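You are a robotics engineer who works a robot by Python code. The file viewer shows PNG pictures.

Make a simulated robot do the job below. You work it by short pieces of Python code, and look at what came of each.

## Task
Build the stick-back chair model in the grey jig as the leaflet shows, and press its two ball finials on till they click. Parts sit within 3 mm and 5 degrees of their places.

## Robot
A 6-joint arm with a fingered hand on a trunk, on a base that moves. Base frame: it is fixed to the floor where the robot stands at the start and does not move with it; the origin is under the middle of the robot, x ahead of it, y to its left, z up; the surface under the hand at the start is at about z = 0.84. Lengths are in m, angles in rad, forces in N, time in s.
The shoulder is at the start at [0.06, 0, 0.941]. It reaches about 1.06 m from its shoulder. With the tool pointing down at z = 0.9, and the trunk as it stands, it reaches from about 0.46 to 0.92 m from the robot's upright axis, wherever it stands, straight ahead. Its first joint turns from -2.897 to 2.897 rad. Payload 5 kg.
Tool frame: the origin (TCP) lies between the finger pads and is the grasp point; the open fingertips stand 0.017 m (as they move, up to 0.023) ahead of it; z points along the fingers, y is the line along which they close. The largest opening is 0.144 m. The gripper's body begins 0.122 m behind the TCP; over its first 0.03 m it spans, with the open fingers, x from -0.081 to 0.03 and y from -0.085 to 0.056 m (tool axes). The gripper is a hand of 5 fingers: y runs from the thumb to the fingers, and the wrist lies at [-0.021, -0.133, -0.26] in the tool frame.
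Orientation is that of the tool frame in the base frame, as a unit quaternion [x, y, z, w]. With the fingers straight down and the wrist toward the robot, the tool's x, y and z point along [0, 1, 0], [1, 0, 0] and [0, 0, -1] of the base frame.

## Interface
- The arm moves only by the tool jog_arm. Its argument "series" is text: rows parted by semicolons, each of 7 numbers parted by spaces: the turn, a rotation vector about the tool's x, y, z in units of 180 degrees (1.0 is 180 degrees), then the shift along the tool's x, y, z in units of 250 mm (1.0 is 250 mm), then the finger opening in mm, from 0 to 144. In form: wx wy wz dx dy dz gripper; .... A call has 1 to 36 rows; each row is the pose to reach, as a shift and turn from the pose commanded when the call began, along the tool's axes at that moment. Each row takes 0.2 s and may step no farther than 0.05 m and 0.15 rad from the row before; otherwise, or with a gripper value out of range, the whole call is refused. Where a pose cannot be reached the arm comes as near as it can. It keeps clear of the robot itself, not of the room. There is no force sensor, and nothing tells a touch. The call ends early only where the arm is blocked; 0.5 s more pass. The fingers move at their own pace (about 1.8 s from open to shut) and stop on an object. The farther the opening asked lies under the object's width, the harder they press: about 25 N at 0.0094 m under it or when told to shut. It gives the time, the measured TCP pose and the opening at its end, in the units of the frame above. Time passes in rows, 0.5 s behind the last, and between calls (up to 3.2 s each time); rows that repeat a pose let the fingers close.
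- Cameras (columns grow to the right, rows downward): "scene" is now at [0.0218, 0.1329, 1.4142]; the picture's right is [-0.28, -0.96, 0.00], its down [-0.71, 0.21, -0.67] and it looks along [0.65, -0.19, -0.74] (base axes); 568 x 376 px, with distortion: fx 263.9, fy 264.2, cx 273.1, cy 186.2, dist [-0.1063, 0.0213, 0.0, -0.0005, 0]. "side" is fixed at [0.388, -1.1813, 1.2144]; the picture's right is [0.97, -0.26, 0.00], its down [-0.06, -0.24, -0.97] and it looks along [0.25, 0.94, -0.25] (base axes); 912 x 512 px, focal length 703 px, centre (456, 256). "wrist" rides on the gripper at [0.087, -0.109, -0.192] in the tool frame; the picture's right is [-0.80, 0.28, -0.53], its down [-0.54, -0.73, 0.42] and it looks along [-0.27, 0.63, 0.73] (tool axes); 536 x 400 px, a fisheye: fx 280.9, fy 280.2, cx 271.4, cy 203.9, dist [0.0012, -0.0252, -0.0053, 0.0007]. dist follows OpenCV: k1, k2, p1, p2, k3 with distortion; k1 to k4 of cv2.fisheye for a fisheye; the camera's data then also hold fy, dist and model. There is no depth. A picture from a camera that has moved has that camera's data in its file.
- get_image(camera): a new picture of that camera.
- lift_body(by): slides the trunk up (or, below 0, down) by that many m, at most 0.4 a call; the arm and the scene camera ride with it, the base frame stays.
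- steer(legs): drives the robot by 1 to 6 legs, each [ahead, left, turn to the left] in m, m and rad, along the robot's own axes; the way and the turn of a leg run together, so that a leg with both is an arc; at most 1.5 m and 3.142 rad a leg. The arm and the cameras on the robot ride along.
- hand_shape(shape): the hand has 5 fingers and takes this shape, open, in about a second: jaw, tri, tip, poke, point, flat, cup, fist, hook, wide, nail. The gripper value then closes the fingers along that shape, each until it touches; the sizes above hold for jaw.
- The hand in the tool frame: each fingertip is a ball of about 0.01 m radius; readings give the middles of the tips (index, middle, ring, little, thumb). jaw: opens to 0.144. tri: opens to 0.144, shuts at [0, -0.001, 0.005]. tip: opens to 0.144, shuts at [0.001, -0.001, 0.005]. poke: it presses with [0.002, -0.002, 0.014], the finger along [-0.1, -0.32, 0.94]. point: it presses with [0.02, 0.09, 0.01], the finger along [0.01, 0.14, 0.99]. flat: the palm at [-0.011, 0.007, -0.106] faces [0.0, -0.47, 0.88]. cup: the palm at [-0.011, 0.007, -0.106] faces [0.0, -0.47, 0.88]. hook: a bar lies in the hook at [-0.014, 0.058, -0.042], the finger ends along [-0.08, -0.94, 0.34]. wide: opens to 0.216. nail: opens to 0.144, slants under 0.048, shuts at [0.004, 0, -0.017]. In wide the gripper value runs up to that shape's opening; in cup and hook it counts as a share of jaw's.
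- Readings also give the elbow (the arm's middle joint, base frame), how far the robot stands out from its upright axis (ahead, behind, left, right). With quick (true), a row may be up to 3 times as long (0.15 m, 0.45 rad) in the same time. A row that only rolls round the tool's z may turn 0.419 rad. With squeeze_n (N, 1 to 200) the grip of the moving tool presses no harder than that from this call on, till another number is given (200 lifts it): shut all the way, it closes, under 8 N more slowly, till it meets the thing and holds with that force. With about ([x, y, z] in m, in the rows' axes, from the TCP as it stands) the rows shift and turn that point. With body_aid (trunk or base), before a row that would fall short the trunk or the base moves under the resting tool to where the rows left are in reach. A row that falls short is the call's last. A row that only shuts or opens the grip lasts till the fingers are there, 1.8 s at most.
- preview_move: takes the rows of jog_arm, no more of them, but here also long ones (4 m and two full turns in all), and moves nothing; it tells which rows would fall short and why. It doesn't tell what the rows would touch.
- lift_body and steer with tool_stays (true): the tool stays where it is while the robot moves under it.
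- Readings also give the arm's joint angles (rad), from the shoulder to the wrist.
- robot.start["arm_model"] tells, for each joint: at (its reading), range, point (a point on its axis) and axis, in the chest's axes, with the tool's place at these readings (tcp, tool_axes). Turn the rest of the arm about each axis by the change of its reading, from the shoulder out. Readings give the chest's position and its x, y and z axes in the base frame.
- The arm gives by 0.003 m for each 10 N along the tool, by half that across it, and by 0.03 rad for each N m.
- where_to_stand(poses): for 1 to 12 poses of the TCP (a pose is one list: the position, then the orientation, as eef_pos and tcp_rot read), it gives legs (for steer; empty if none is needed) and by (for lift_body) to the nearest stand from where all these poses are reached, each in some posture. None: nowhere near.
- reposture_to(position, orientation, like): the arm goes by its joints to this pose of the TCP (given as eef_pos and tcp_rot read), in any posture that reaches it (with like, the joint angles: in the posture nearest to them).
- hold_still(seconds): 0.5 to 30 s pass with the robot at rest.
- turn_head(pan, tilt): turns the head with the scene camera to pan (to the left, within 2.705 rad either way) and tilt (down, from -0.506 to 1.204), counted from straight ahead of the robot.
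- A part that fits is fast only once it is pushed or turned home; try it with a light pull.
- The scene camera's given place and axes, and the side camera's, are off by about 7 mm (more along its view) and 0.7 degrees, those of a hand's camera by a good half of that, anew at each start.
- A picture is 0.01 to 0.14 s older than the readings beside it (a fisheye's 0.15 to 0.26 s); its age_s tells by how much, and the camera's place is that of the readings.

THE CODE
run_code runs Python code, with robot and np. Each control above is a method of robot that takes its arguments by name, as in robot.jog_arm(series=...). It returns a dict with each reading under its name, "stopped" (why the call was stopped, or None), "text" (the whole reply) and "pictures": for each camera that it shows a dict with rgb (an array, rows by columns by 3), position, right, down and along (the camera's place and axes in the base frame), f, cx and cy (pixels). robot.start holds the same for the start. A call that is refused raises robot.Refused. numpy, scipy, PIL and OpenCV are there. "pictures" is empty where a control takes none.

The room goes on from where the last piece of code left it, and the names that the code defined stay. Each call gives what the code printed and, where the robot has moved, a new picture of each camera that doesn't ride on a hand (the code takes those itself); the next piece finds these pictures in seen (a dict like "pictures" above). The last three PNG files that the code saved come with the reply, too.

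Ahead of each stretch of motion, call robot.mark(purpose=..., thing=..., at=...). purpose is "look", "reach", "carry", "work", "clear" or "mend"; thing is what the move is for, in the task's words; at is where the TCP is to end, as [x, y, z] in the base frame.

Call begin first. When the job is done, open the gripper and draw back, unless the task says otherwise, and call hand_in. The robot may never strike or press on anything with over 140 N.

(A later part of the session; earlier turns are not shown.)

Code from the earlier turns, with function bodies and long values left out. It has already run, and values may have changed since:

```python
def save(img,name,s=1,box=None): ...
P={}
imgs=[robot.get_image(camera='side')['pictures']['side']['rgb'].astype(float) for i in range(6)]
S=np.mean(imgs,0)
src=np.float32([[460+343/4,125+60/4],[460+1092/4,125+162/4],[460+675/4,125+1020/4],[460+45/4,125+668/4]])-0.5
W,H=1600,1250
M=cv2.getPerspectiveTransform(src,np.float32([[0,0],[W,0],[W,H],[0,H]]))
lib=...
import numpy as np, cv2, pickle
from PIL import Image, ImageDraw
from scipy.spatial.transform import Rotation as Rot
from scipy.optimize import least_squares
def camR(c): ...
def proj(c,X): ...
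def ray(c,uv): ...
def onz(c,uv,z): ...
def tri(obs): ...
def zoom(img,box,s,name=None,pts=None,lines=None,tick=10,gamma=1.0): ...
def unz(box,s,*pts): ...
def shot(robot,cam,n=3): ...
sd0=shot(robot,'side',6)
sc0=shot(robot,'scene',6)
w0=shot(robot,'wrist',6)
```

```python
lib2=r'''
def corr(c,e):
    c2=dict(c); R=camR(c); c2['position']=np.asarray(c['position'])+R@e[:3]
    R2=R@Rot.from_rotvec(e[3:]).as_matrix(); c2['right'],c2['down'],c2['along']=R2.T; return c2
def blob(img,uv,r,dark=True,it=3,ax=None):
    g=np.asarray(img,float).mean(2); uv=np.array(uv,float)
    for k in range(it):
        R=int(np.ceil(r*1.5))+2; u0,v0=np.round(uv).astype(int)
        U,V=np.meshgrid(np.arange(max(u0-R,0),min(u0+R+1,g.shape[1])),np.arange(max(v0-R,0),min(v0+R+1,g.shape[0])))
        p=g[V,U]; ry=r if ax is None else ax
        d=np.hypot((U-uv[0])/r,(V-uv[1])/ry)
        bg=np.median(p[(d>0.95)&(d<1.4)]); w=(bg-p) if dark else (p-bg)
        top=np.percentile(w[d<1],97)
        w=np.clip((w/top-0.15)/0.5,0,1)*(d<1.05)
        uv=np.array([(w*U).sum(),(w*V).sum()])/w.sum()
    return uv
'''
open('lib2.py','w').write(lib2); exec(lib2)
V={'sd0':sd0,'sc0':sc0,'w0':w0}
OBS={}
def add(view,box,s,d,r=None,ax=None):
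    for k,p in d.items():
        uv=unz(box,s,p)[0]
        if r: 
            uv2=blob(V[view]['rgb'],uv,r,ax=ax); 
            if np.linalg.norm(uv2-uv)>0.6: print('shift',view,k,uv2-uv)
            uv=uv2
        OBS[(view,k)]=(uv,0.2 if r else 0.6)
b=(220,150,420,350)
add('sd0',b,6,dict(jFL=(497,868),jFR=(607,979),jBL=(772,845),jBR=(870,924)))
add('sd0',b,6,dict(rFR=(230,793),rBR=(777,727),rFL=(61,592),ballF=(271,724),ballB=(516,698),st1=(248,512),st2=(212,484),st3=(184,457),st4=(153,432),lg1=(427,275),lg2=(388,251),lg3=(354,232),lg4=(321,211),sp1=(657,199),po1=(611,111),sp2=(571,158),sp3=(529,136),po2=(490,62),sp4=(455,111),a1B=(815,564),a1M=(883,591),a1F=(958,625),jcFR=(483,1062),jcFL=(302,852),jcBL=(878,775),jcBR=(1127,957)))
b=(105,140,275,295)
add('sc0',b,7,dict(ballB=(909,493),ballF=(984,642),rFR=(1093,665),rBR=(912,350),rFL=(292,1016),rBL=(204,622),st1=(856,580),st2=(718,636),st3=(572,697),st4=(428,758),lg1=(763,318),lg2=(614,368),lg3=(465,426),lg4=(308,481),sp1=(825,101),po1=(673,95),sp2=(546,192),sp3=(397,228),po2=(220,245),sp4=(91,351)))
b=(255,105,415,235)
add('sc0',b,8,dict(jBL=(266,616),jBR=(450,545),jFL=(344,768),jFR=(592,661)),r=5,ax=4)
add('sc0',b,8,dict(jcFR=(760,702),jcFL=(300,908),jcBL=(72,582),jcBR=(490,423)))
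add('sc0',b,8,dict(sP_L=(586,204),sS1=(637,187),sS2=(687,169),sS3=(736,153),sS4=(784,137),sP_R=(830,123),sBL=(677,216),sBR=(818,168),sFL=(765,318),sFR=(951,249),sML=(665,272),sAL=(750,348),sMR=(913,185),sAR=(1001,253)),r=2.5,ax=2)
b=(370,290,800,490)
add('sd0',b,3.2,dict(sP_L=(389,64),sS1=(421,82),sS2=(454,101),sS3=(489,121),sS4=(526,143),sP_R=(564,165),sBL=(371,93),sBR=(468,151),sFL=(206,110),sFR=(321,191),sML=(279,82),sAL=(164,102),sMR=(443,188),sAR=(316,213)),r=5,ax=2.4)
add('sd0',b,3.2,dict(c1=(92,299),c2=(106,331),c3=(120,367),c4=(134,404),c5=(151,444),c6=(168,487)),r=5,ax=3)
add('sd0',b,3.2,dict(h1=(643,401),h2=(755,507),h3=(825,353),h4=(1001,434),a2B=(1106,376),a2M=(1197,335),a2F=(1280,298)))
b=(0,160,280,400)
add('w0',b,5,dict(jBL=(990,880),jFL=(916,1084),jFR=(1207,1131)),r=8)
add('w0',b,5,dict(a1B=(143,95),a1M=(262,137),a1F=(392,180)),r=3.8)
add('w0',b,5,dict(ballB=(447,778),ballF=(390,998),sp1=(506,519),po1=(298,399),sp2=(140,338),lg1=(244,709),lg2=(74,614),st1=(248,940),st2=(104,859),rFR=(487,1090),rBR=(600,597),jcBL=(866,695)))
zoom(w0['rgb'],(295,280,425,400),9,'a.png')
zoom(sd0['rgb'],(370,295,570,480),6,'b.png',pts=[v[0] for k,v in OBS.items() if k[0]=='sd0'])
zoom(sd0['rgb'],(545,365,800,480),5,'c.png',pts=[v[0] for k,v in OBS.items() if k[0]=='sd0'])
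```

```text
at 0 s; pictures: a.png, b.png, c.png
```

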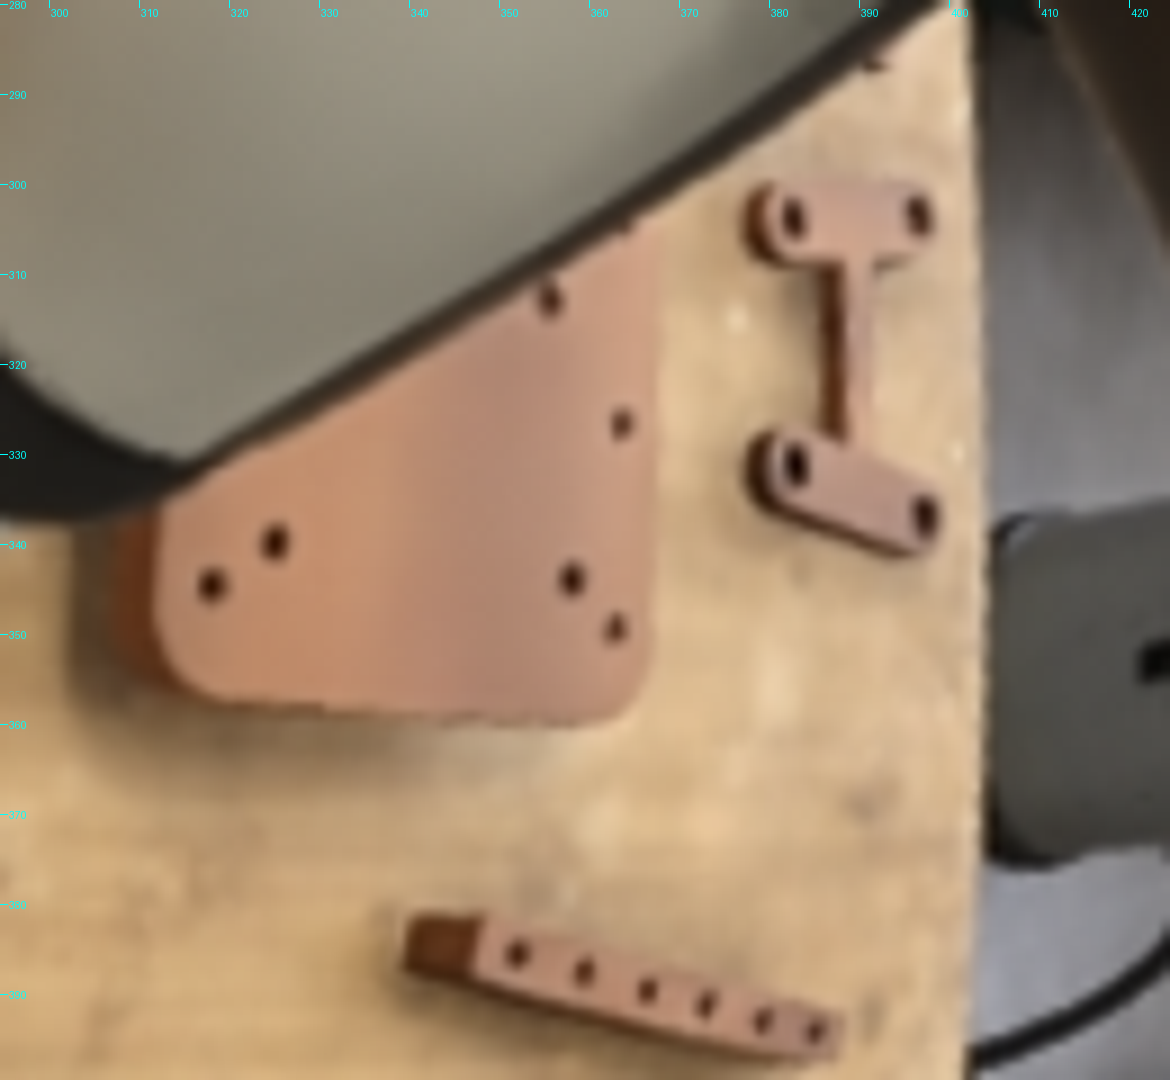

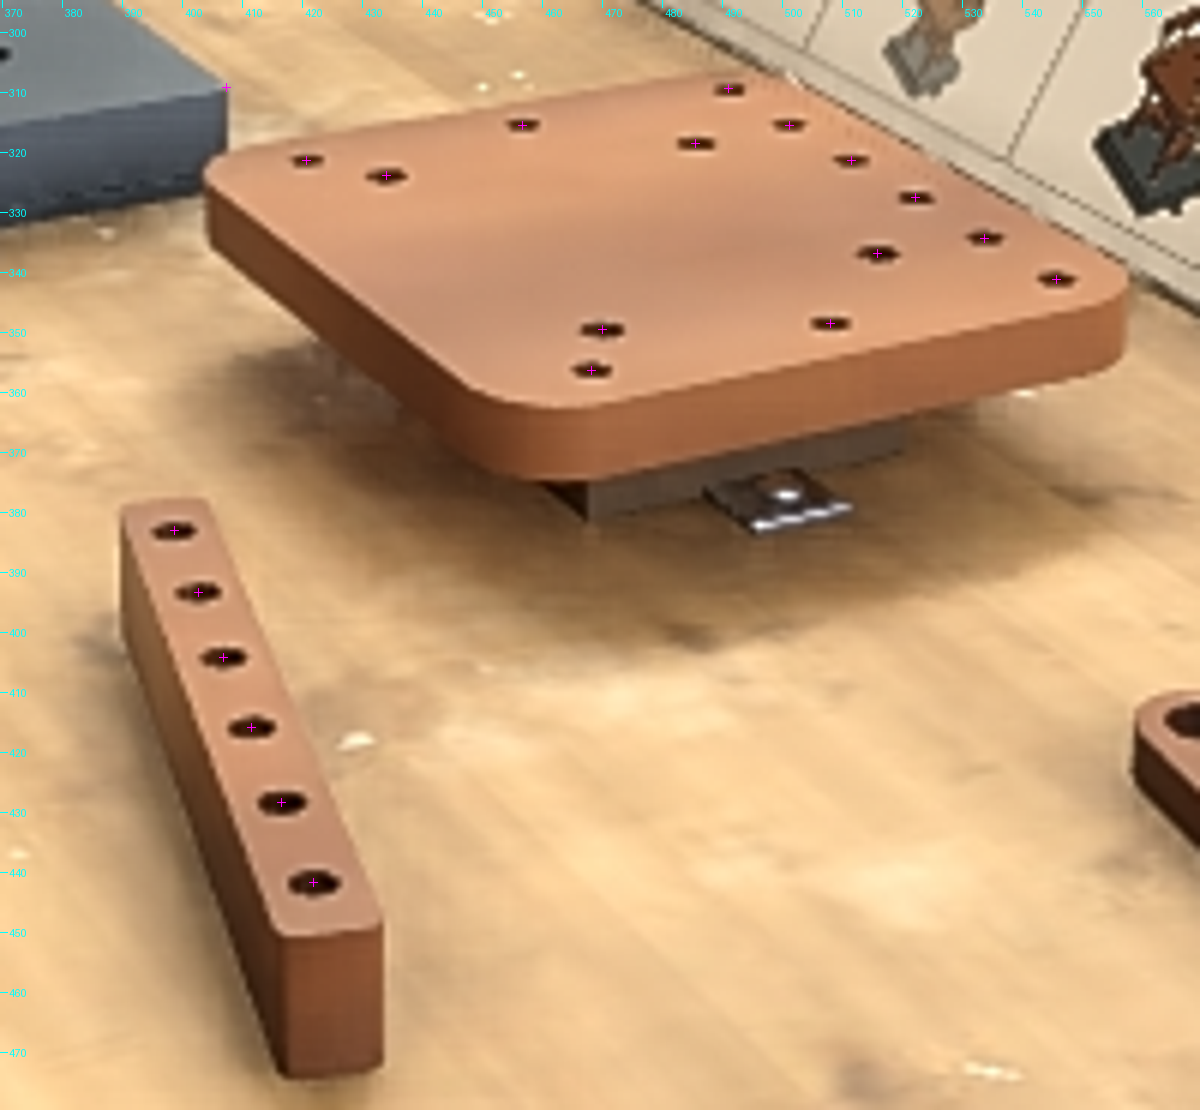

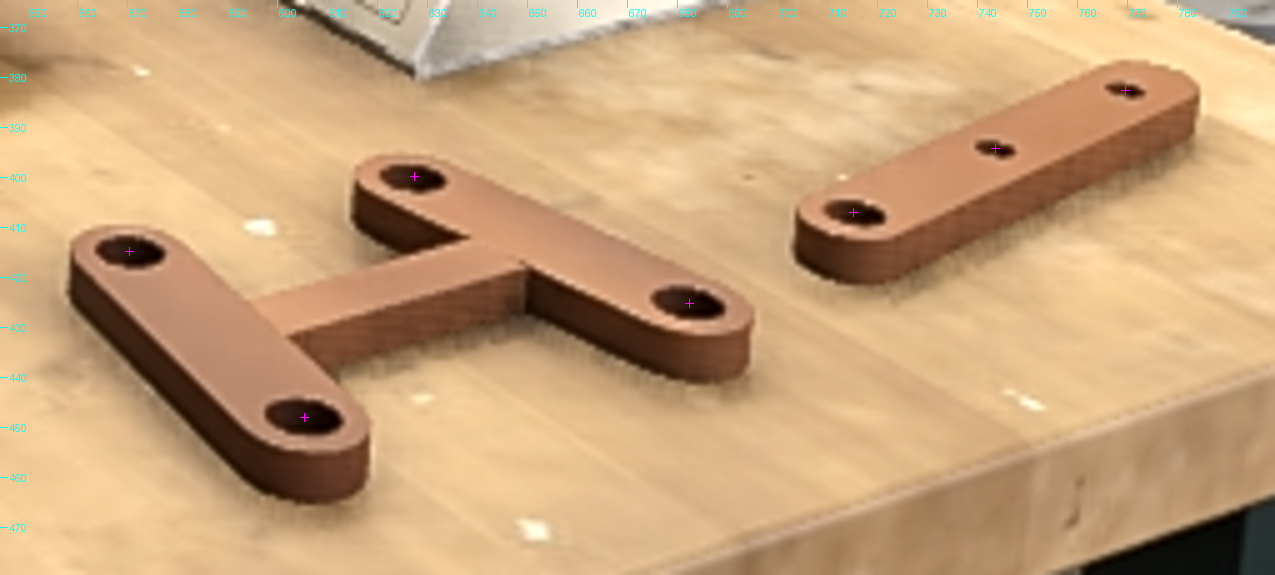

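```python
b=(295,280,425,400)
add('w0',b,9,dict(sAL=(212,585),sFL=(275,541),sFR=(572,579),sAR=(616,628),sMR=(622,423),sBR=(549,298)),r=2.6,ax=3)
add('w0',b,9,dict(c1=(518,955),c2=(584,972),c3=(647,990),c4=(707,1004),c5=(763,1021),c6=(815,1031)),r=2,ax=2.4)
add('w0',b,9,dict(h1=(796,465),h2=(925,515),h3=(793,216),h4=(917,214)),r=2.2,ax=3.6)
add('sc0',(255,105,415,235),8,dict(c1=(1124,411),h3=(963,93)))
add('w0',(0,160,280,400),5,dict(t1=(532,240),t2=(897,27),t3=(1142,463),t4=(597,1020)))
add('sc0',(105,140,275,295),7,dict(t1=(673,264)))
add('sd0',(220,150,420,350),6,dict(t1=(1037,692)))
add('w0',b,9,dict(t5=(737,317)))
add('sd0',(545,365,800,480),5,dict(t5=(260,227)))
add('sc0',(255,105,415,235),8,dict(t3=(128,370),t4=(93,951)))
CE={'side':np.zeros(6),'scene':np.zeros(6),'wrist':np.zeros(6)}
PRI={'side':[.005,.005,.008,.008,.008,.008],'scene':[.005,.005,.008,.008,.008,.008],'wrist':[.003,.003,.004,.005,.005,.005]}
PLANES={'jig':['jFL','jFR','jBL','jBR','jcFR','jcFL','jcBL','jcBR'],'seat':['sP_L','sS1','sS2','sS3','sS4','sP_R','sBL','sBR','sFL','sFR','sML','sAL','sMR','sAR'],'crest':['c%d'%i for i in range(1,7)],'H':['h1','h2','h3','h4'],'arm':['a1B','a1M','a1F','a2B','a2M','a2F'],'table':['t%d'%i for i in range(1,40)],'rack':['rFR','rFL','rBR','rBL']}
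from scipy.sparse import lil_matrix
def BA(verbose=True,vsig=(0.0003,0.0012)):
    global CE,PT,VE,PZ
    pl={n:k for k,l in PLANES.items() for n in l}
    cnt={}
    for (v,n) in OBS: cnt.setdefault(n,[]).append(v)
    names=[n for n in cnt if len(cnt[n])>1 or n in pl]
    pls=[k for k in PLANES if any(n in names for n in PLANES[k])]
    views=sorted({v for (v,n) in OBS if V[v]['cam']!='side'})
    cams=list(CE)
    X0=[]
    for n in names:
        if n in PT: X0.append(PT[n])
        elif len(cnt[n])>1: X0.append(tri([(corr(V[v],CE[V[v]['cam']]),OBS[(v,n)][0]) for v in cnt[n]])[0])
        else: X0.append(onz(V[cnt[n][0]],OBS[(cnt[n][0],n)][0],0.85))
    nP=len(names); idx={n:i for i,n in enumerate(names)}
    x0=np.concatenate([np.ravel(X0),np.ravel([CE[c] for c in cams]),[PZ.get(k,.85) for k in pls],np.zeros(6*len(views))])
    byv={}
    for (v,n),(uv,s) in OBS.items():
        if n in idx: byv.setdefault(v,[]).append((idx[n],uv,s,n))
    byv={v:(np.array([a[0] for a in l]),np.array([a[1] for a in l]),np.array([a[2] for a in l]),[a[3] for a in l]) for v,l in byv.items()}
    pi=np.array([idx[n] for n in names if n in pl]); pj=np.array([pls.index(pl[n]) for n in names if n in pl])
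    def un(x):
        X=x[:3*nP].reshape(-1,3); ce=dict(zip(cams,x[3*nP:3*nP+18].reshape(3,6))); z=x[3*nP+18:3*nP+18+len(pls)]
        ve=dict(zip(views,x[3*nP+18+len(pls):].reshape(-1,6))); return X,ce,z,ve
    def res(x):
        X,ce,z,ve=un(x); r=[]
        for v,(ii,uv,s,_) in byv.items():
            c=corr(V[v],ce[V[v]['cam']]+ve.get(v,0)); r.append(((proj(c,X[ii])-uv)/s[:,None]).ravel())
        r.append((X[pi,2]-z[pj])/0.0002)
        r2=[ce[c]/PRI[c] for c in cams]+[ve[v]/np.repeat(vsig,3) for v in views]
        r=np.concatenate(r); r=np.sign(r)*np.sqrt(2*4*(np.sqrt(1+r*r/4)-1))
        return np.concatenate([r]+r2)
    o=least_squares(res,x0,x_scale=0.001,method='lm')
    X,CE,z,VE=un(o.x); PT.update(dict(zip(names,X))); PZ=dict(zip(pls,z))
    cov=np.linalg.inv(o.jac.T@o.jac); sd=np.sqrt(np.diag(cov))
    globals()['SD']=dict(zip(names,sd[:3*nP].reshape(-1,3)))
    if verbose:
        print('cost',2*o.cost,'n',len(o.fun)-len(o.x))
        for i,c in enumerate(cams): print(c,CE[c],'+-',sd[3*nP+6*i:3*nP+6*i+6])
        print({k:round(v,4) for k,v in PZ.items()})
        for v,(ii,uv,s,ns) in byv.items():
            e=proj(cam(v),X[ii])-uv
            print(v,'rms %.2f'%np.sqrt((e**2).mean()),[(n,np.round(a,1).tolist()) for n,a,ss in zip(ns,e,s) if np.abs(a).max()>2.5*ss])
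def cam(v):
    return corr(V[v],CE[V[v]['cam']]+VE.get(v,0))
PT={};PZ={};VE={}
BA()
for n in PT: print(n,PT[n],SD[n])
```

```text
shift w0 sBR [-0.6568 -1.1477]
cost 54.049642079523665 n 141
side [ 0.0001  0.0024  0.0055  0.0009  0.006  -0.0017] +- [0.0039 0.0035 0.0067 0.0015 0.0029 0.0019]
scene [-0.0037 -0.0009 -0.0133  0.0054 -0.0029  0.0018] +- [0.0031 0.003  0.0042 0.0028 0.0033 0.003 ]
wrist [ 0.0015  0.0011  0.0022  0.0039  0.001  -0.002 ] +- [0.0025 0.0026 0.0031 0.0029 0.0024 0.0028]
{'jig': np.float64(0.8651), 'seat': np.float64(0.8831), 'crest': np.float64(0.8633), 'H': np.float64(0.849), 'arm': np.float64(0.849), 'table': np.float64(0.8373), 'rack': np.float64(0.8562)}
sd0 rms 0.16 []
sc0 rms 0.19 []
w0 rms 0.15 [('sBR', [0.2, 0.8])]
jFL [ 0.4381 -0.0515  0.8652] [0.0028 0.0027 0.0035]
jFR [ 0.4591 -0.1533  0.8652] [0.0028 0.0027 0.0035]
jBL [ 0.5131 -0.0481  0.8652] [0.0029 0.0027 0.0035]
jBR [ 0.5291 -0.1262  0.8651] [0.0029 0.0028 0.0035]
rFR [0.3675 0.0703 0.8562] [0.003  0.0029 0.0037]
rBR [0.5333 0.1063 0.8562] [0.0032 0.003  0.0037]
rFL [0.3088 0.3524 0.8562] [0.0035 0.004  0.0037]
ballF [0.3799 0.1076 0.8674] [0.003  0.0029 0.0037]
ballB [0.4536 0.1208 0.867 ] [0.0031 0.003  0.0037]
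st1 [0.3772 0.1459 0.9251] [0.003  0.003  0.0035]
st2 [0.3672 0.1928 0.9249] [0.0031 0.0031 0.0035]
st3 [0.3572 0.2404 0.9246] [0.0033 0.0035 0.0036]
st4 [0.3468 0.2858 0.9246] [0.0033 0.0037 0.0036]
lg1 [0.4352 0.1581 0.9948] [0.003  0.003  0.0033]
lg2 [0.4251 0.2057 0.9958] [0.0031 0.0032 0.0033]
lg3 [0.4156 0.2521 0.9949] [0.0033 0.0035 0.0034]
lg4 [0.4061 0.2993 0.9954] [0.0033 0.0037 0.0034]
sp1 [0.5042 0.1239 1.0209] [0.003  0.0029 0.0032]
po1 [0.4943 0.1707 1.0424] [0.003  0.003  0.0032]
sp2 [0.4847 0.2173 1.0215] [0.0031 0.0032 0.0033]
sp3 [0.4754 0.2635 1.0243] [0.0034 0.0036 0.0033]
po2 [0.4653 0.3118 1.0427] [0.0034 0.0038 0.0033]
sp4 [0.4548 0.3587 1.0205] [0.0035 0.004  0.0034]
a1B [0.5768 0.3572 0.849 ] [0.0036 0.004  0.0038]
a1M [0.5949 0.3044 0.849 ] [0.0035 0.0038 0.0038]
a1F [0.6135 0.2514 0.849 ] [0.0035 0.0035 0.0038]
jcFR [ 0.4256 -0.2048  0.8651] [0.0029 0.0032 0.0035]
jcFL [ 0.3869 -0.0187  0.8651] [0.003  0.003  0.0035]
jcBL [0.5507 0.0151 0.8651] [0.0031 0.0029 0.0035]
jcBR [ 0.589  -0.1681  0.8651] [0.0031 0.0033 0.0035]
rBL [0.474  0.3889 0.8562] [0.0041 0.0043 0.0037]
sP_L [ 0.6953 -0.2543  0.8832] [0.0032 0.0032 0.0035]
sS1 [ 0.7011 -0.2824  0.883 ] [0.0032 0.0033 0.0035]
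sS2 [ 0.7069 -0.3102  0.8831] [0.0032 0.0033 0.0035]
sS3 [ 0.7124 -0.3373  0.8832] [0.0033 0.0034 0.0035]
sS4 [ 0.7182 -0.3648  0.8831] [0.0033 0.0035 0.0035]
sP_R [ 0.7238 -0.392   0.8831] [0.0033 0.0036 0.0035]
sBL [ 0.6758 -0.2892  0.8831] [0.0031 0.0032 0.0035]
sBR [ 0.6929 -0.3665  0.8829] [0.0032 0.0035 0.0035]
sFL [ 0.6009 -0.2931  0.8832] [0.0029 0.0031 0.0034]
sFR [ 0.6221 -0.3948  0.8832] [0.003  0.0035 0.0034]
sML [ 0.6403 -0.2664  0.8831] [0.003  0.0032 0.0035]
sAL [ 0.5855 -0.2781  0.8831] [0.0029 0.0031 0.0034]
sMR [ 0.6688 -0.4037  0.8832] [0.0031 0.0035 0.0035]
sAR [ 0.6139 -0.4154  0.8832] [0.003  0.0035 0.0034]
c1 [ 0.5261 -0.4263  0.8634] [0.0029 0.0035 0.0035]
c2 [ 0.5254 -0.4543  0.8633] [0.0029 0.0036 0.0035]
c3 [ 0.5245 -0.4824  0.8634] [0.0029 0.0038 0.0035]
c4 [ 0.524  -0.5102  0.8633] [0.0029 0.0039 0.0035]
c5 [ 0.5232 -0.5387  0.8634] [0.0029 0.004  0.0035]
c6 [ 0.5226 -0.5663  0.8633] [0.003  0.0041 0.0035]
h1 [ 0.6994 -0.5263  0.849 ] [0.0033 0.0041 0.0036]
h2 [ 0.7035 -0.6013  0.8489] [0.0034 0.0044 0.0036]
h3 [ 0.7782 -0.5093  0.849 ] [0.0036 0.0041 0.0036]
h4 [ 0.8057 -0.5791  0.849 ] [0.0037 0.0044 0.0036]
a2B [ 0.8658 -0.551   0.849 ] [0.0046 0.005  0.0039]
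a2M [ 0.9185 -0.5307  0.849 ] [0.005  0.005  0.0039]
a2F [ 0.9702 -0.5111  0.849 ] [0.0053 0.0051 0.0038]
t1 [0.632  0.198  0.8373] [0.0035 0.0034 0.0037]
t2 [0.8046 0.1324 0.8373] [0.0044 0.0035 0.0037]
t3 [ 0.693  -0.0457  0.8373] [0.0036 0.0031 0.0037]
t4 [0.4079 0.046  0.8373] [0.0031 0.0028 0.0037]
t5 [ 0.7438 -0.5016  0.8373] [0.0035 0.0042 0.0037]
at 0 s; pictures: none, as the robot has not moved
```

```python
lib3=r'''
AM=robot.start['arm_model']
Q0=np.array(AM['at']); AP=np.array(AM['point']); AA=np.array(AM['axis']); QR=np.array(AM['range'])
def orth(R):
    U,_,Vt=np.linalg.svd(R); return U@Vt
T0R=orth(np.array(AM['tool_axes']).T); T0P=np.array(AM['tcp'])
JI=[0,1,3,4,5,6]
def fk(q,full=False):
    R=np.eye(3); t=np.zeros(3); ps=[]; ax=[]
    for i in JI:
        a=AA[i]/np.linalg.norm(AA[i]); ps.append(R@AP[i]+t); ax.append(R@a)
        Ri=Rot.from_rotvec(a*(q[i]-Q0[i])).as_matrix()
        t=R@(AP[i]-Ri@AP[i])+t; R=R@Ri
    p=R@T0P+t; Rt=R@T0R
    return (p,Rt,np.array(ps),np.array(ax)) if full else (p,Rt)
def ik(p,R,q,base=(0,0,0,0.9408),it=60):
    Rb=Rot.from_euler('z',base[2]).as_matrix(); p=Rb.T@(np.asarray(p)-np.array([base[0],base[1],base[3]])); R=Rb.T@R
    q=np.array(q,float)
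    for k in range(it):
        pc,Rc,ps,ax=fk(q,True); e=np.r_[p-pc,0.3*Rot.from_matrix(R@Rc.T).as_rotvec()]
        if np.linalg.norm(e)<1e-5: break
        J=np.vstack([np.cross(ax,pc-ps).T,0.3*ax.T])
        dq=J.T@np.linalg.solve(J@J.T+1e-4*np.eye(6),e); m=np.abs(dq).max()
        if m>0.3: dq*=0.3/m
        q[JI]+=dq; q=np.clip(q,QR[:,0],QR[:,1])
    return q,np.linalg.norm(e),np.linalg.svd(J if k else np.eye(6),compute_uv=False)[-1]
def Rd(yaw,tilt=0,roll=0):
    # tool down, tool x at the given yaw (deg); tilt about tool y (deg, + leans the tips toward tool +x); roll about tool x
    a=np.radians(yaw); x=np.array([np.cos(a),np.sin(a),0]); z=np.array([0,0,-1.]); R=np.array([x,np.cross(z,x),z]).T
    return R@Rot.from_euler('y',tilt,degrees=True).as_matrix()@Rot.from_euler('x',roll,degrees=True).as_matrix()
'''
open('lib3.py','w').write(lib3); exec(lib3)
print(fk(Q0))
# table edges
for uv in [(173,251),(440,225),(884,410),(304,511),(650,490),(240,400)]:
    print(uv,onz(cam('sd0'),uv,0.8373))
for uv in [(87,163),(100,358),(415,203),(250,115)]:
    print(uv,onz(cam('sc0'),uv,0.8373))
print('leaflet',onz(cam('sd0'),(470.8,291.5),0.8373),onz(cam('sd0'),(628.5,380),0.8373),onz(cam('sd0'),(735,353),0.8373))
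print(tri([(cam('sd0'),(545.3,139.5)),(cam('sc0'),(239.5,54.5)),(cam('w0'),(313,100.5))]))
print(tri([(cam('sd0'),(732.5,165)),(cam('sc0'),(338,38))]))
zoom(sd0['rgb'],(250,0,450,150),6,'a.png')
zoom(sc0['rgb'],(220,0,340,130),7,'b.png')
```

```text
(array([ 0.5512, -0.0024,  0.1918]), array([[-0.    ,  1.    ,  0.0005],
       [ 1.    , -0.    ,  0.0004],
       [ 0.0004,  0.0005, -1.    ]]))
(173, 251) [0.1862 0.435  0.8373]
(440, 225) [0.8223 0.5599 0.8373]
(884, 410) [ 1.0666 -0.5876  0.8373]
(304, 511) [ 0.4051 -0.6128  0.8373]
(650, 490) [ 0.7187 -0.6631  0.8373]
(240, 400) [ 0.3453 -0.3684  0.8373]
(87, 163) [0.8198 0.5845 0.8373]
(100, 358) [0.1817 0.4529 0.8373]
(415, 203) [ 0.3519 -0.3903  0.8373]
(250, 115) [ 0.9348 -0.0274  0.8373]
leaflet [ 0.7343 -0.02    0.8373] [ 0.8206 -0.436   0.8373] [ 1.0095 -0.3927  0.8373]
(array([0.8775, 0.003 , 1.1031]), [array([ 0.11, -0.3 ]), array([-0.01,  0.21]), array([0.06, 0.01])])
(array([ 0.9727, -0.3938,  1.0975]), [array([-1.18,  2.86]), array([ 0.09, -1.1 ])])
at 0 s; pictures: a.png, b.png
```

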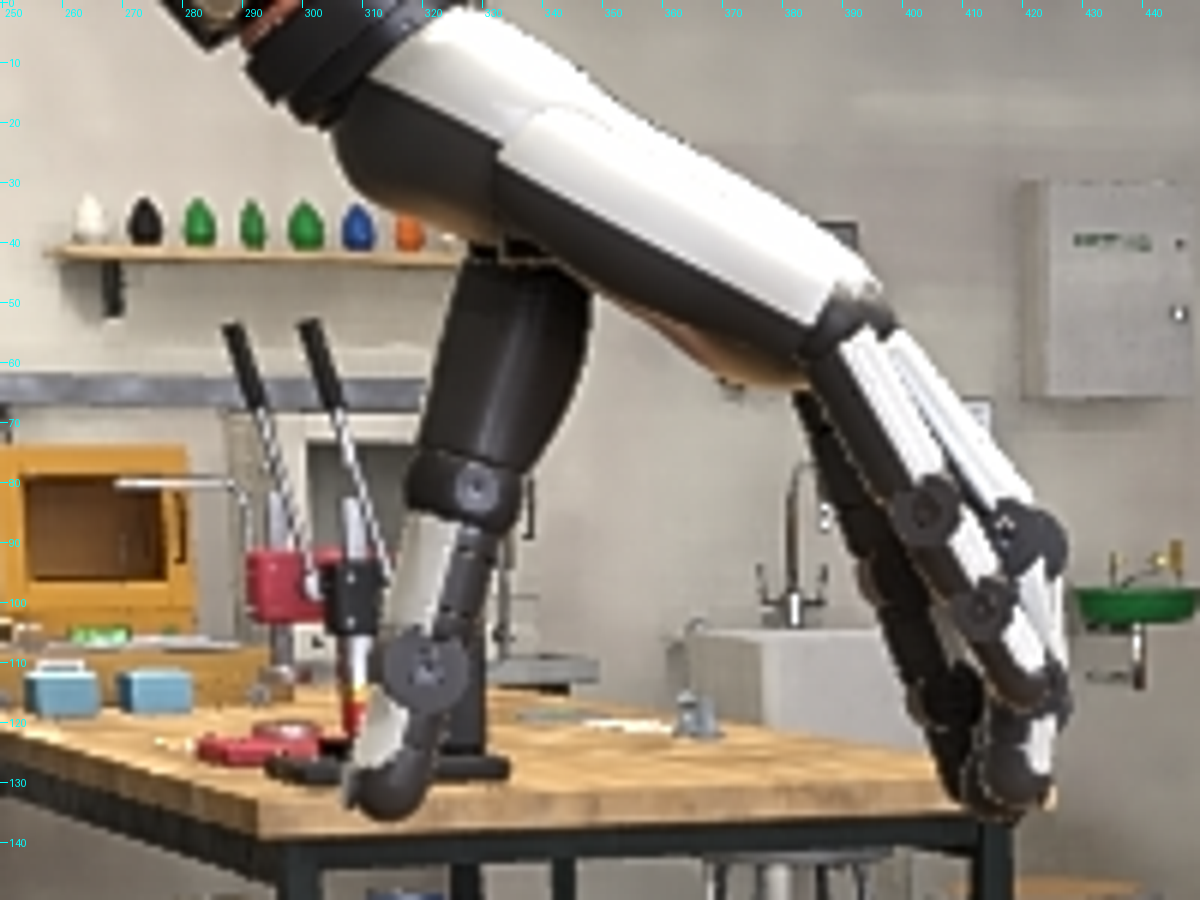

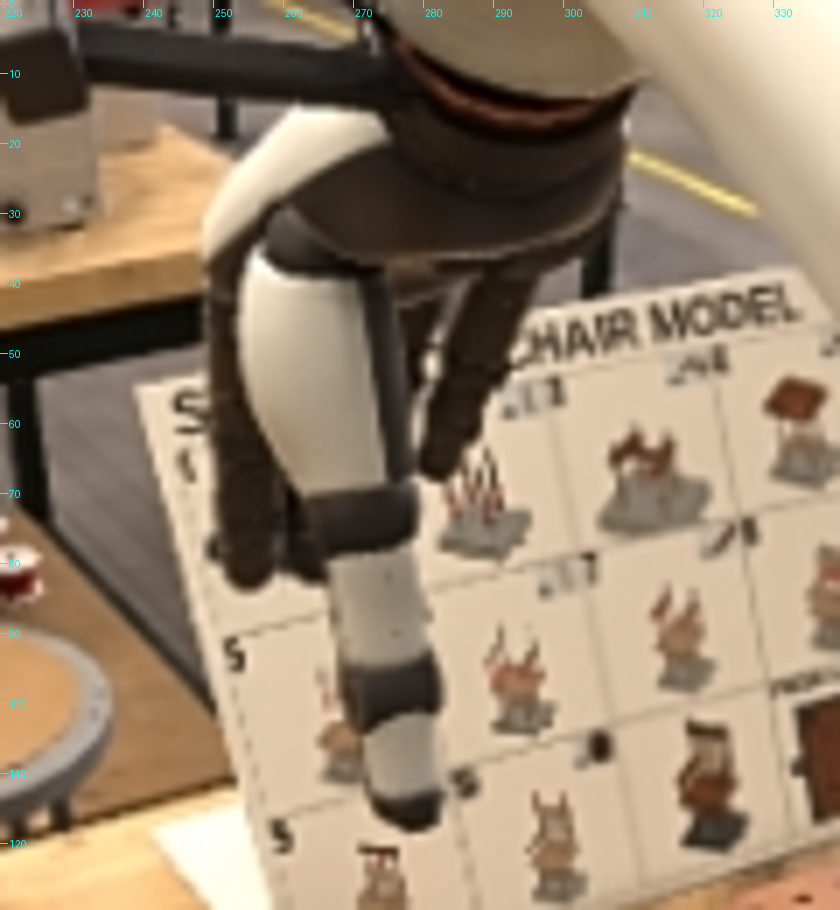

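```python
JC=np.mean([PT[k] for k in ['jFL','jFR','jBL','jBR']],0)
d=(PT['jFL']-PT['jFR'])+(PT['jBL']-PT['jBR']); JY=np.degrees(np.arctan2(d[1],d[0]))-90; print(JC,JY)
def jf(x,y,z):
    a=np.radians(JY); return np.array([JC[0]+x*np.cos(a)-y*np.sin(a),JC[1]+x*np.sin(a)+y*np.cos(a),z])
def reach(p,yaw,base,tilt=0,roll=0):
    q=Q0.copy(); p0,R0=fk(Q0); 
    Rb=Rot.from_euler('z',base[2]).as_matrix(); p0=Rb@p0+np.array([base[0],base[1],base[3]]); y0=90+np.degrees(base[2])
    for s in np.linspace(0,1,9)[1:]:
        q,e,sv=ik(p0+(np.array(p)-p0)*s,Rd(y0+(yaw-y0)*s,tilt*s,roll*s),q,base)
    return q,e,sv
tests={'lg1':np.r_[PT['lg1'][:2],.97],'lg4':np.r_[PT['lg4'][:2],.97],'st1':np.r_[PT['st1'][:2],.905],'st4':np.r_[PT['st4'][:2],.905],'ballF':PT['ballF'],'sp1':np.r_[PT['sp1'][:2],1.0],'jigFL':jf(-.037,.052,.97),'jigFR':jf(-.037,-.052,.97),'top':jf(.063,.07,1.23),'topR':jf(.063,-.07,1.23)}
for base in [(0,0,0,.941),(-.1,0,0,.941),(-.1,0,0,1.05)]:
  print(base)
  for yaw in [11.7,101.7,191.7]:
    for k,p in tests.items():
        q,e,sv=reach(p,yaw,base); print('  ',yaw,k,np.round(q,2),'%.4f %.3f'%(e,sv))
```

```text
[ 0.4849 -0.0948  0.8652] 11.61178927124719
(0, 0, 0, 0.941)
   11.7 lg1 [-0.72 -0.03  0.    1.86 -1.23  2.03  1.45] 0.0000 0.114
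   11.7 lg4 [-0.96  0.21  0.    1.58 -1.29  2.27  1.5 ] 0.0000 0.089
   11.7 st1 [-0.79 -0.13  0.    2.12 -1.13  1.88  1.68] 0.0000 0.132
   11.7 st4 [-1.04  0.13  0.    1.84 -1.11  2.07  1.78] 0.0000 0.111
   11.7 ballF [-0.71 -0.16  0.    2.25 -1.08  1.72  1.74] 0.0000 0.140
   11.7 sp1 [-0.56  0.06  0.    1.69 -1.27  2.01  1.29] 0.0000 0.105
   11.7 jigFL [-0.22 -0.3   0.    2.12 -1.16  1.66  1.23] 0.0000 0.134
   11.7 jigFR [ 0.07 -0.26  0.    2.08 -1.08  1.43  1.09] 0.0000 0.131
   11.7 top [-0.26  0.12  0.    1.03 -1.69  2.51  0.36] 0.0000 0.053
   11.7 topR [ 0.05  0.17  0.    0.98 -1.41  2.2   0.33] 0.0000 0.061
   101.7 lg1 [-0.42 -0.51  0.    2.27 -0.42  0.88  0.08] 0.0000 0.072
   101.7 lg4 [-0.85 -0.32  0.    2.13 -0.77  1.    0.62] 0.0000 0.094
   101.7 st1 [-0.47 -0.67  0.    2.53 -0.46  0.79  0.22] 0.0000 0.057
   101.7 st4 [-0.98 -0.42  0.    2.37 -0.87  0.93  0.88] 0.0000 0.086
   101.7 ballF [-0.3  -0.69  0.    2.57 -0.28  0.65  0.  ] 0.0441 0.046
   101.7 sp1 [-0.24 -0.35  0.    2.08 -0.26  0.89 -0.19] 0.0000 0.080
   101.7 jigFL [ 0.37 -0.51  0.    2.27  0.17  1.02 -1.05] 0.0000 0.082
   101.7 jigFR [ 0.63 -0.3   0.    2.12  0.28  1.11 -1.39] 0.0000 0.103
   101.7 top [ 0.17 -0.14  0.    1.32 -0.26  1.62 -0.84] 0.0000 0.096
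   101.7 topR [ 0.49  0.07  0.    1.1  -0.15  1.76 -1.17] 0.0000 0.081
   191.7 lg1 [-0.08 -0.06  0.    1.89  0.11  1.73 -2.36] 0.0000 0.128
   191.7 lg4 [-0.41 -0.04  0.    1.87  0.25  1.47 -1.99] 0.0000 0.128
   191.7 st1 [-0.06 -0.18  0.    2.17  0.19  1.58 -2.41] 0.0000 0.130
   191.7 st4 [-0.45 -0.16  0.    2.15  0.36  1.29 -2.01] 0.0000 0.125
   191.7 ballF [ 0.05 -0.13  0.    2.22  0.19  1.55 -2.54] 0.0000 0.132
   191.7 sp1 [ 0.    0.12  0.    1.61  0.02  1.9  -2.45] 0.0000 0.115
   191.7 jigFL [ 0.39  0.04  0.    1.78 -0.19  2.11 -2.92] 0.0000 0.114
   191.7 jigFR [ 0.56  0.23  0.    1.55 -0.36  2.28 -3.  ] 0.0459 0.097
   191.7 top [-0.39  0.24  0.    0.17 -2.86  2.86 -3.  ] 0.7401 0.007
   191.7 topR [-0.13  0.21  0.    0.28 -2.86  2.86 -3.  ] 0.7854 0.021
(-0.1, 0, 0, 0.941)
   11.7 lg1 [-0.59  0.19  0.    1.6  -1.24  1.98  1.36] 0.0000 0.101
   11.7 lg4 [-0.82  0.39  0.    1.33 -1.34  2.25  1.35] 0.0000 0.076
   11.7 st1 [-0.64  0.08  0.    1.9  -1.14  1.79  1.59] 0.0000 0.120
   11.7 st4 [-0.88  0.28  0.    1.64 -1.16  2.02  1.64] 0.0000 0.101
   11.7 ballF [-0.56  0.07  0.    2.01 -1.1   1.63  1.66] 0.0000 0.126
   11.7 sp1 [-0.47  0.31  0.    1.37 -1.29  2.01  1.18] 0.0000 0.087
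   11.7 jigFL [-0.17 -0.02  0.    1.85 -1.14  1.61  1.22] 0.0000 0.120
   11.7 jigFR [ 0.06  0.02  0.    1.8  -1.08  1.44  1.1 ] 0.0000 0.117
   11.7 top [-0.22  0.81  0.    0.03 -2.86  2.86 -2.2 ] 0.5493 0.014
   11.7 topR [ 0.04  0.76  0.    0.06 -1.82  2.68 -0.21] 0.0121 0.010
   101.7 lg1 [-0.31 -0.22  0.    2.05 -0.3   0.79 -0.05] 0.0000 0.077
   101.7 lg4 [-0.67 -0.11  0.    1.94 -0.63  0.89  0.44] 0.0000 0.091
   101.7 st1 [-0.33 -0.35  0.    2.32 -0.3   0.63  0.06] 0.0000 0.059
   101.7 st4 [-0.74 -0.22  0.    2.2  -0.73  0.76  0.69] 0.0000 0.078
   101.7 ballF [-0.2  -0.33  0.    2.4  -0.12  0.5  -0.13] 0.0000 0.047
   101.7 sp1 [-0.18 -0.07  0.    1.82 -0.21  0.86 -0.26] 0.0000 0.090
   101.7 jigFL [ 0.27 -0.23  0.    2.05  0.17  0.9  -0.93] 0.0000 0.088
   101.7 jigFR [ 0.49 -0.06  0.    1.89  0.26  1.01 -1.22] 0.0000 0.105
   101.7 top [ 0.14  0.16  0.    0.99 -0.29  1.66 -0.81] 0.0000 0.071
   101.7 topR [ 0.39  0.43  0.    0.61 -0.26  1.88 -1.11] 0.0000 0.040
   191.7 lg1 [-0.06  0.22  0.    1.56  0.08  1.79 -2.37] 0.0000 0.113
   191.7 lg4 [-0.34  0.22  0.    1.56  0.2   1.58 -2.06] 0.0000 0.113
   191.7 st1 [-0.04  0.1   0.    1.88  0.18  1.61 -2.42] 0.0000 0.128
   191.7 st4 [-0.35  0.09  0.    1.88  0.31  1.38 -2.1 ] 0.0000 0.127
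   191.7 ballF [ 0.04  0.14  0.    1.92  0.18  1.57 -2.52] 0.0000 0.129
   191.7 sp1 [ 0.    0.42  0.    1.21 -0.04  2.01 -2.45] 0.0000 0.089
   191.7 jigFL [ 0.32  0.31  0.    1.44 -0.19  2.14 -2.85] 0.0000 0.098
   191.7 jigFR [ 0.47  0.49  0.    1.18 -0.38  2.38 -3.  ] 0.0262 0.073
   191.7 top [-0.36  0.38  0.    0.13 -2.86  2.86 -3.  ] 0.7482 0.016
   191.7 topR [-0.14  0.42  0.    0.16 -2.86  2.86 -3.  ] 0.7756 0.019
(-0.1, 0, 0, 1.05)
   11.7 lg1 [-0.59  0.27  0.    1.78 -1.11  1.69  1.64] 0.0000 0.113
   11.7 lg4 [-0.82  0.45  0.    1.51 -1.14  1.93  1.66] 0.0000 0.095
   11.7 st1 [-0.64  0.21  0.    2.03 -1.05  1.51  1.86] 0.0000 0.125
   11.7 st4 [-0.88  0.39  0.    1.77 -1.02  1.73  1.9 ] 0.0000 0.111
   11.7 ballF [-0.56  0.23  0.    2.11 -1.05  1.36  1.93] 0.0000 0.127
   11.7 sp1 [-0.47  0.35  0.    1.58 -1.15  1.72  1.47] 0.0000 0.103
   11.7 jigFL [-0.17  0.07  0.    2.03 -1.1   1.35  1.5 ] 0.0000 0.125
   11.7 jigFR [ 0.06  0.11  0.    1.98 -1.08  1.19  1.38] 0.0000 0.118
   11.7 top [-0.21  0.3   0.    1.09 -1.39  2.13  0.73] 0.0000 0.069
   11.7 topR [ 0.04  0.36  0.    1.01 -1.25  1.94  0.62] 0.0000 0.067
   101.7 lg1 [-0.31 -0.13  0.    2.23 -0.28  0.46  0.11] 0.0000 0.049
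   101.7 lg4 [-0.67 -0.01  0.    2.12 -0.73  0.6   0.74] 0.0000 0.066
   101.7 st1 [-0.33 -0.19  0.    2.47 -0.4   0.26  0.36] 0.0000 0.027
   101.7 st4 [-0.74 -0.06  0.    2.35 -0.99  0.48  1.14] 0.0000 0.053
   101.7 ballF [-0.2  -0.12  0.    2.53 -0.01  0.1  -0.04] 0.0000 0.011
   101.7 sp1 [-0.18  0.    0.    2.02 -0.11  0.55 -0.19] 0.0000 0.061
   101.7 jigFL [ 0.27 -0.13  0.    2.24  0.43  0.6  -1.07] 0.0000 0.065
   101.7 jigFR [ 0.49  0.03  0.    2.07  0.51  0.75 -1.38] 0.0000 0.082
   101.7 top [ 0.14  0.03  0.    1.43 -0.13  1.27 -0.74] 0.0000 0.101
   101.7 topR [ 0.39  0.22  0.    1.19 -0.03  1.42 -1.05] 0.0000 0.086
   191.7 lg1 [-0.06  0.29  0.    1.74  0.22  1.53 -2.41] 0.0000 0.120
   191.7 lg4 [-0.34  0.29  0.    1.74  0.35  1.33 -2.14] 0.0000 0.119
   191.7 st1 [-0.04  0.23  0.    2.    0.33  1.35 -2.49] 0.0000 0.130
   191.7 st4 [-0.35  0.22  0.    2.01  0.49  1.14 -2.22] 0.0000 0.124
   191.7 ballF [ 0.04  0.3   0.    2.02  0.34  1.32 -2.6 ] 0.0000 0.130
   191.7 sp1 [ 0.    0.46  0.    1.43  0.11  1.73 -2.46] 0.0000 0.104
   191.7 jigFL [ 0.32  0.38  0.    1.62 -0.03  1.83 -2.81] 0.0000 0.112
   191.7 jigFR [ 0.47  0.54  0.    1.38 -0.19  2.03 -2.99] 0.0000 0.095
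   191.7 top [-0.37  0.43  0.    0.24 -2.86  2.86 -3.  ] 0.7660 0.018
   191.7 topR [ 0.38  0.65  0.    0.26 -1.73  2.86 -3.  ] 0.4569 0.003
at 0 s; pictures: none, as the robot has not moved
```

```python
lib4=r'''
from scipy.spatial.transform import Slerp
LOG=[]
def rdpose(r): return np.array(r['eef_pos'],float),Rot.from_quat(r['tcp_rot']).as_matrix()
def plan(wps,start=None,smooth=True):
    # wps: (p,R,grip,step in m per row); gives a list of (p,R,g)
    p0,R0,g0=start or (CMD['p'],CMD['R'],CMD['g']); out=[]; first=(p0,R0,g0)
    for w in wps:
        p,R,g,st=w[:4]; p=p0 if p is None else np.array(p,float); R=R0 if R is None else R; g=g0 if g is None else g
        rv=Rot.from_matrix(R0.T@R).as_rotvec()
        n=max(int(np.ceil(np.linalg.norm(p-p0)/st-1e-6)),int(np.ceil(np.linalg.norm(rv)/0.13-1e-6)),w[4] if len(w)>4 else 1)
        for i in range(1,n+1):
            s=i/n; out.append((p0+(p-p0)*s,R0@Rot.from_rotvec(rv*s).as_matrix(),g0+(g-g0)*s))
        p0,R0,g0=p,R,g
    if smooth and len(out)>2:
        L=[first,first]+out+[out[-1]]; o2=[]
        for i in range(1,len(L)):
            a,b,c=L[i-1],L[i],L[min(i+1,len(L)-1)]
            if i==len(L)-1: break
            o2.append((.25*a[0]+.5*b[0]+.25*c[0],orth(.25*a[1]+.5*b[1]+.25*c[1]),.25*a[2]+.5*b[2]+.25*c[2]))
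        out=o2+[out[-1]]
    return out
def rows(path):
    s=[]
    for p,R,g in path:
        w=Rot.from_matrix(CMD['R'].T@R).as_rotvec()/np.pi; d=CMD['R'].T@(p-CMD['p'])/0.25
        s.append(' '.join('%.6f'%v for v in np.r_[w,d])+' %.1f'%g)
    return '; '.join(s)
def show(r):
    p,R=rdpose(r)
    print('t %.1f'%r['time'],'stopped:',r['stopped'],'pos',p,'err mm',np.round((p-CMD['p'])*1000,1),'rot err',np.round(Rot.from_matrix(R@CMD['R'].T).as_rotvec(),4),'grip',r['grip_width'])
def run(path,**kw):
    global LAST
    for i in range(0,len(path),36):
        part=path[i:i+36]
        r=robot.jog_arm(series=rows(part),**kw); LAST=r
        CMD.update(p=part[-1][0].copy(),R=part[-1][1].copy(),g=part[-1][2])
        LOG.append((dict(CMD),{k:v for k,v in r.items() if k!='pictures'}))
        show(r)
        if r['stopped']: print(r['text']); raise RuntimeError('stopped')
    return r
def go(*wps,smooth=True,**kw): return run(plan(wps,smooth=smooth),**kw)
def prev(*wps):
    path=plan(wps); k=int(np.ceil(len(path)/36)); path=path[::-1][::k][::-1]
    print(len(path),robot.preview_move(series=rows(path))['text'])
def snap(tag,cams=('wrist','side','scene'),n=3):
    for c in cams:
        v={'wrist':'w','side':'sd','scene':'sc'}[c]+tag; V[v]=shot(robot,c,n); V[v]['cmd']=dict(CMD); V[v]['last']={k:x for k,x in LAST.items() if k not in('pictures','text')}
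def mark(purpose,thing,at): robot.mark(purpose=purpose,thing=thing,at=[round(float(x),4) for x in at])
'''
open('lib4.py','w').write(lib4); exec(lib4)
CMD=dict(p=np.array([0.5520,-0.0020,1.1316]),R=Rd(90),g=144.)
LAST=robot.start
w0['cmd']=dict(CMD); w0['last']={k:x for k,x in LAST.items() if k not in('pictures','text')}
tgt=np.r_[PT['lg1'][:2],1.045]
prev((np.r_[PT['lg1'][:2],1.09],Rd(JY),30,0.04),(tgt,None,None,0.02))
mark('reach','first leg',np.r_[PT['lg1'][:2],0.968])
r=robot.hand_shape(shape='tri'); print(r['text']); LAST=r
```

```text
16 every row is in reach
fingertips at the last pose, as now bent (base frame): [[0.46, 0.081, 1.041], [0.436, 0.075, 1.04], [0.413, 0.069, 1.046], [0.391, 0.068, 1.072], [0.418, 0.239, 1.043]]
time: 0.9
eef_pos: [0.553, -0.0026, 1.132]
tcp_rot: [0.708, 0.706, 0.0, 0.001]
grip_width: 0.1435
shape: tri
fingertips: [[0.0132, 0.081, 0.0042], [-0.0135, 0.0823, 0.0065], [-0.0364, -0.01, -0.0755], [-0.0521, -0.0133, -0.0795], [0.0003, -0.0834, 0.0028]]
joint angles: [0.065, -0.227, 0.0, 1.653, -0.307, 1.26, -0.421]
elbow: [0.019, 0.0029, 1.2939]
trunk travel left (down, up): [-0.35, 0.24]
robot x, y, heading: [0.0024, 0.0014, 0.001]
stands out: [0.66, 0.319, 0.319, 0.319]
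chest position: [0.0002, -0.0005, 0.9408]
chest axes: [[1.0, 0.0, -0.0004], [0.0, 1.0, -0.0004], [0.0004, 0.0004, 1.0]]
head pan, tilt: [-0.281, 0.834]
at 1 s; pictures: scene, side
```

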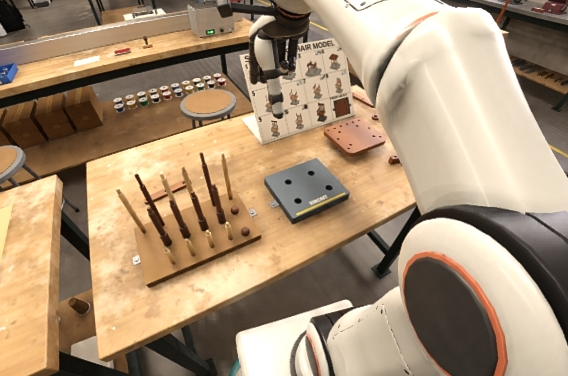

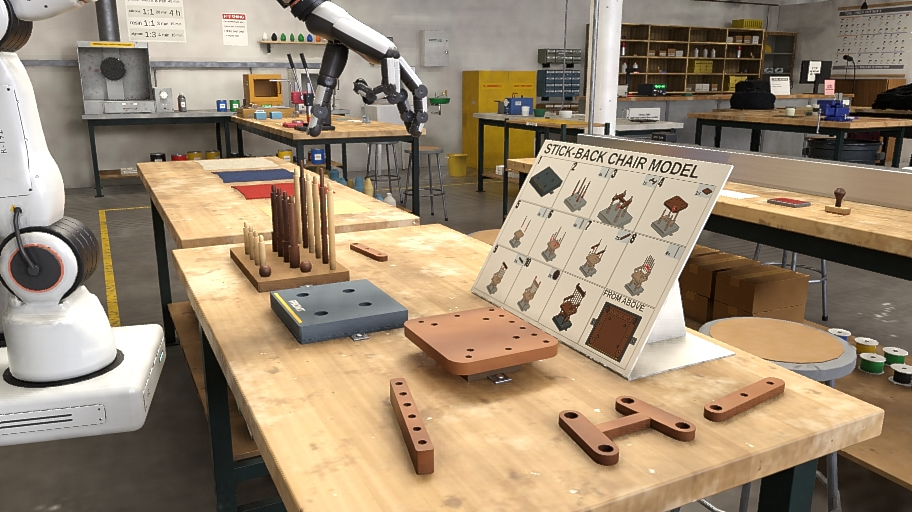

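```python
r=go((np.r_[PT['lg1'][:2],1.09],Rd(JY),26,0.04),(np.r_[PT['lg1'][:2],1.03],None,None,0.025))
print(r['text'])
snap('1')
zoom(V['w1']['rgb'],(0,0,536,400),2,'a.png',tick=50,pts=[proj(cam('w1'),PT[n]) for n in PT])
zoom(V['sd1']['rgb'],(200,40,420,300),5,'b.png',tick=20)
```

```text
t 5.3 stopped: None pos [0.4343 0.1582 1.0301] err mm [-0.9  0.1  0.1] rot err [ 0.002   0.0002 -0.0003] grip 0.0245
time: 5.3
eef_pos: [0.4343, 0.1582, 1.0301]
tcp_rot: [0.995, 0.101, 0.0, -0.001]
grip_width: 0.0245
shape: tri
fingertips: [[0.0122, 0.0233, 0.006], [-0.0126, 0.023, 0.0049], [-0.035, -0.0097, -0.0785], [-0.052, -0.0122, -0.0882], [-0.0004, -0.0233, 0.004]]
joint angles: [-0.716, -0.052, 0.0, 1.73, -1.358, 2.227, 1.26]
elbow: [0.077, 0.0154, 1.2976]
joints allow a turn about the tool's z of: [0.698, -3.665]
trunk travel left (down, up): [-0.35, 0.24]
robot x, y, heading: [0.0024, 0.0014, 0.001]
stands out: [0.513, 0.319, 0.34, 0.319]
chest position: [0.0006, 0.0006, 0.9408]
chest axes: [[1.0, 0.0, -0.0004], [0.0, 1.0, -0.0009], [0.0004, 0.0009, 1.0]]
head pan, tilt: [-0.281, 0.834]
at 5 s; pictures: scene, side, a.png, b.png
```

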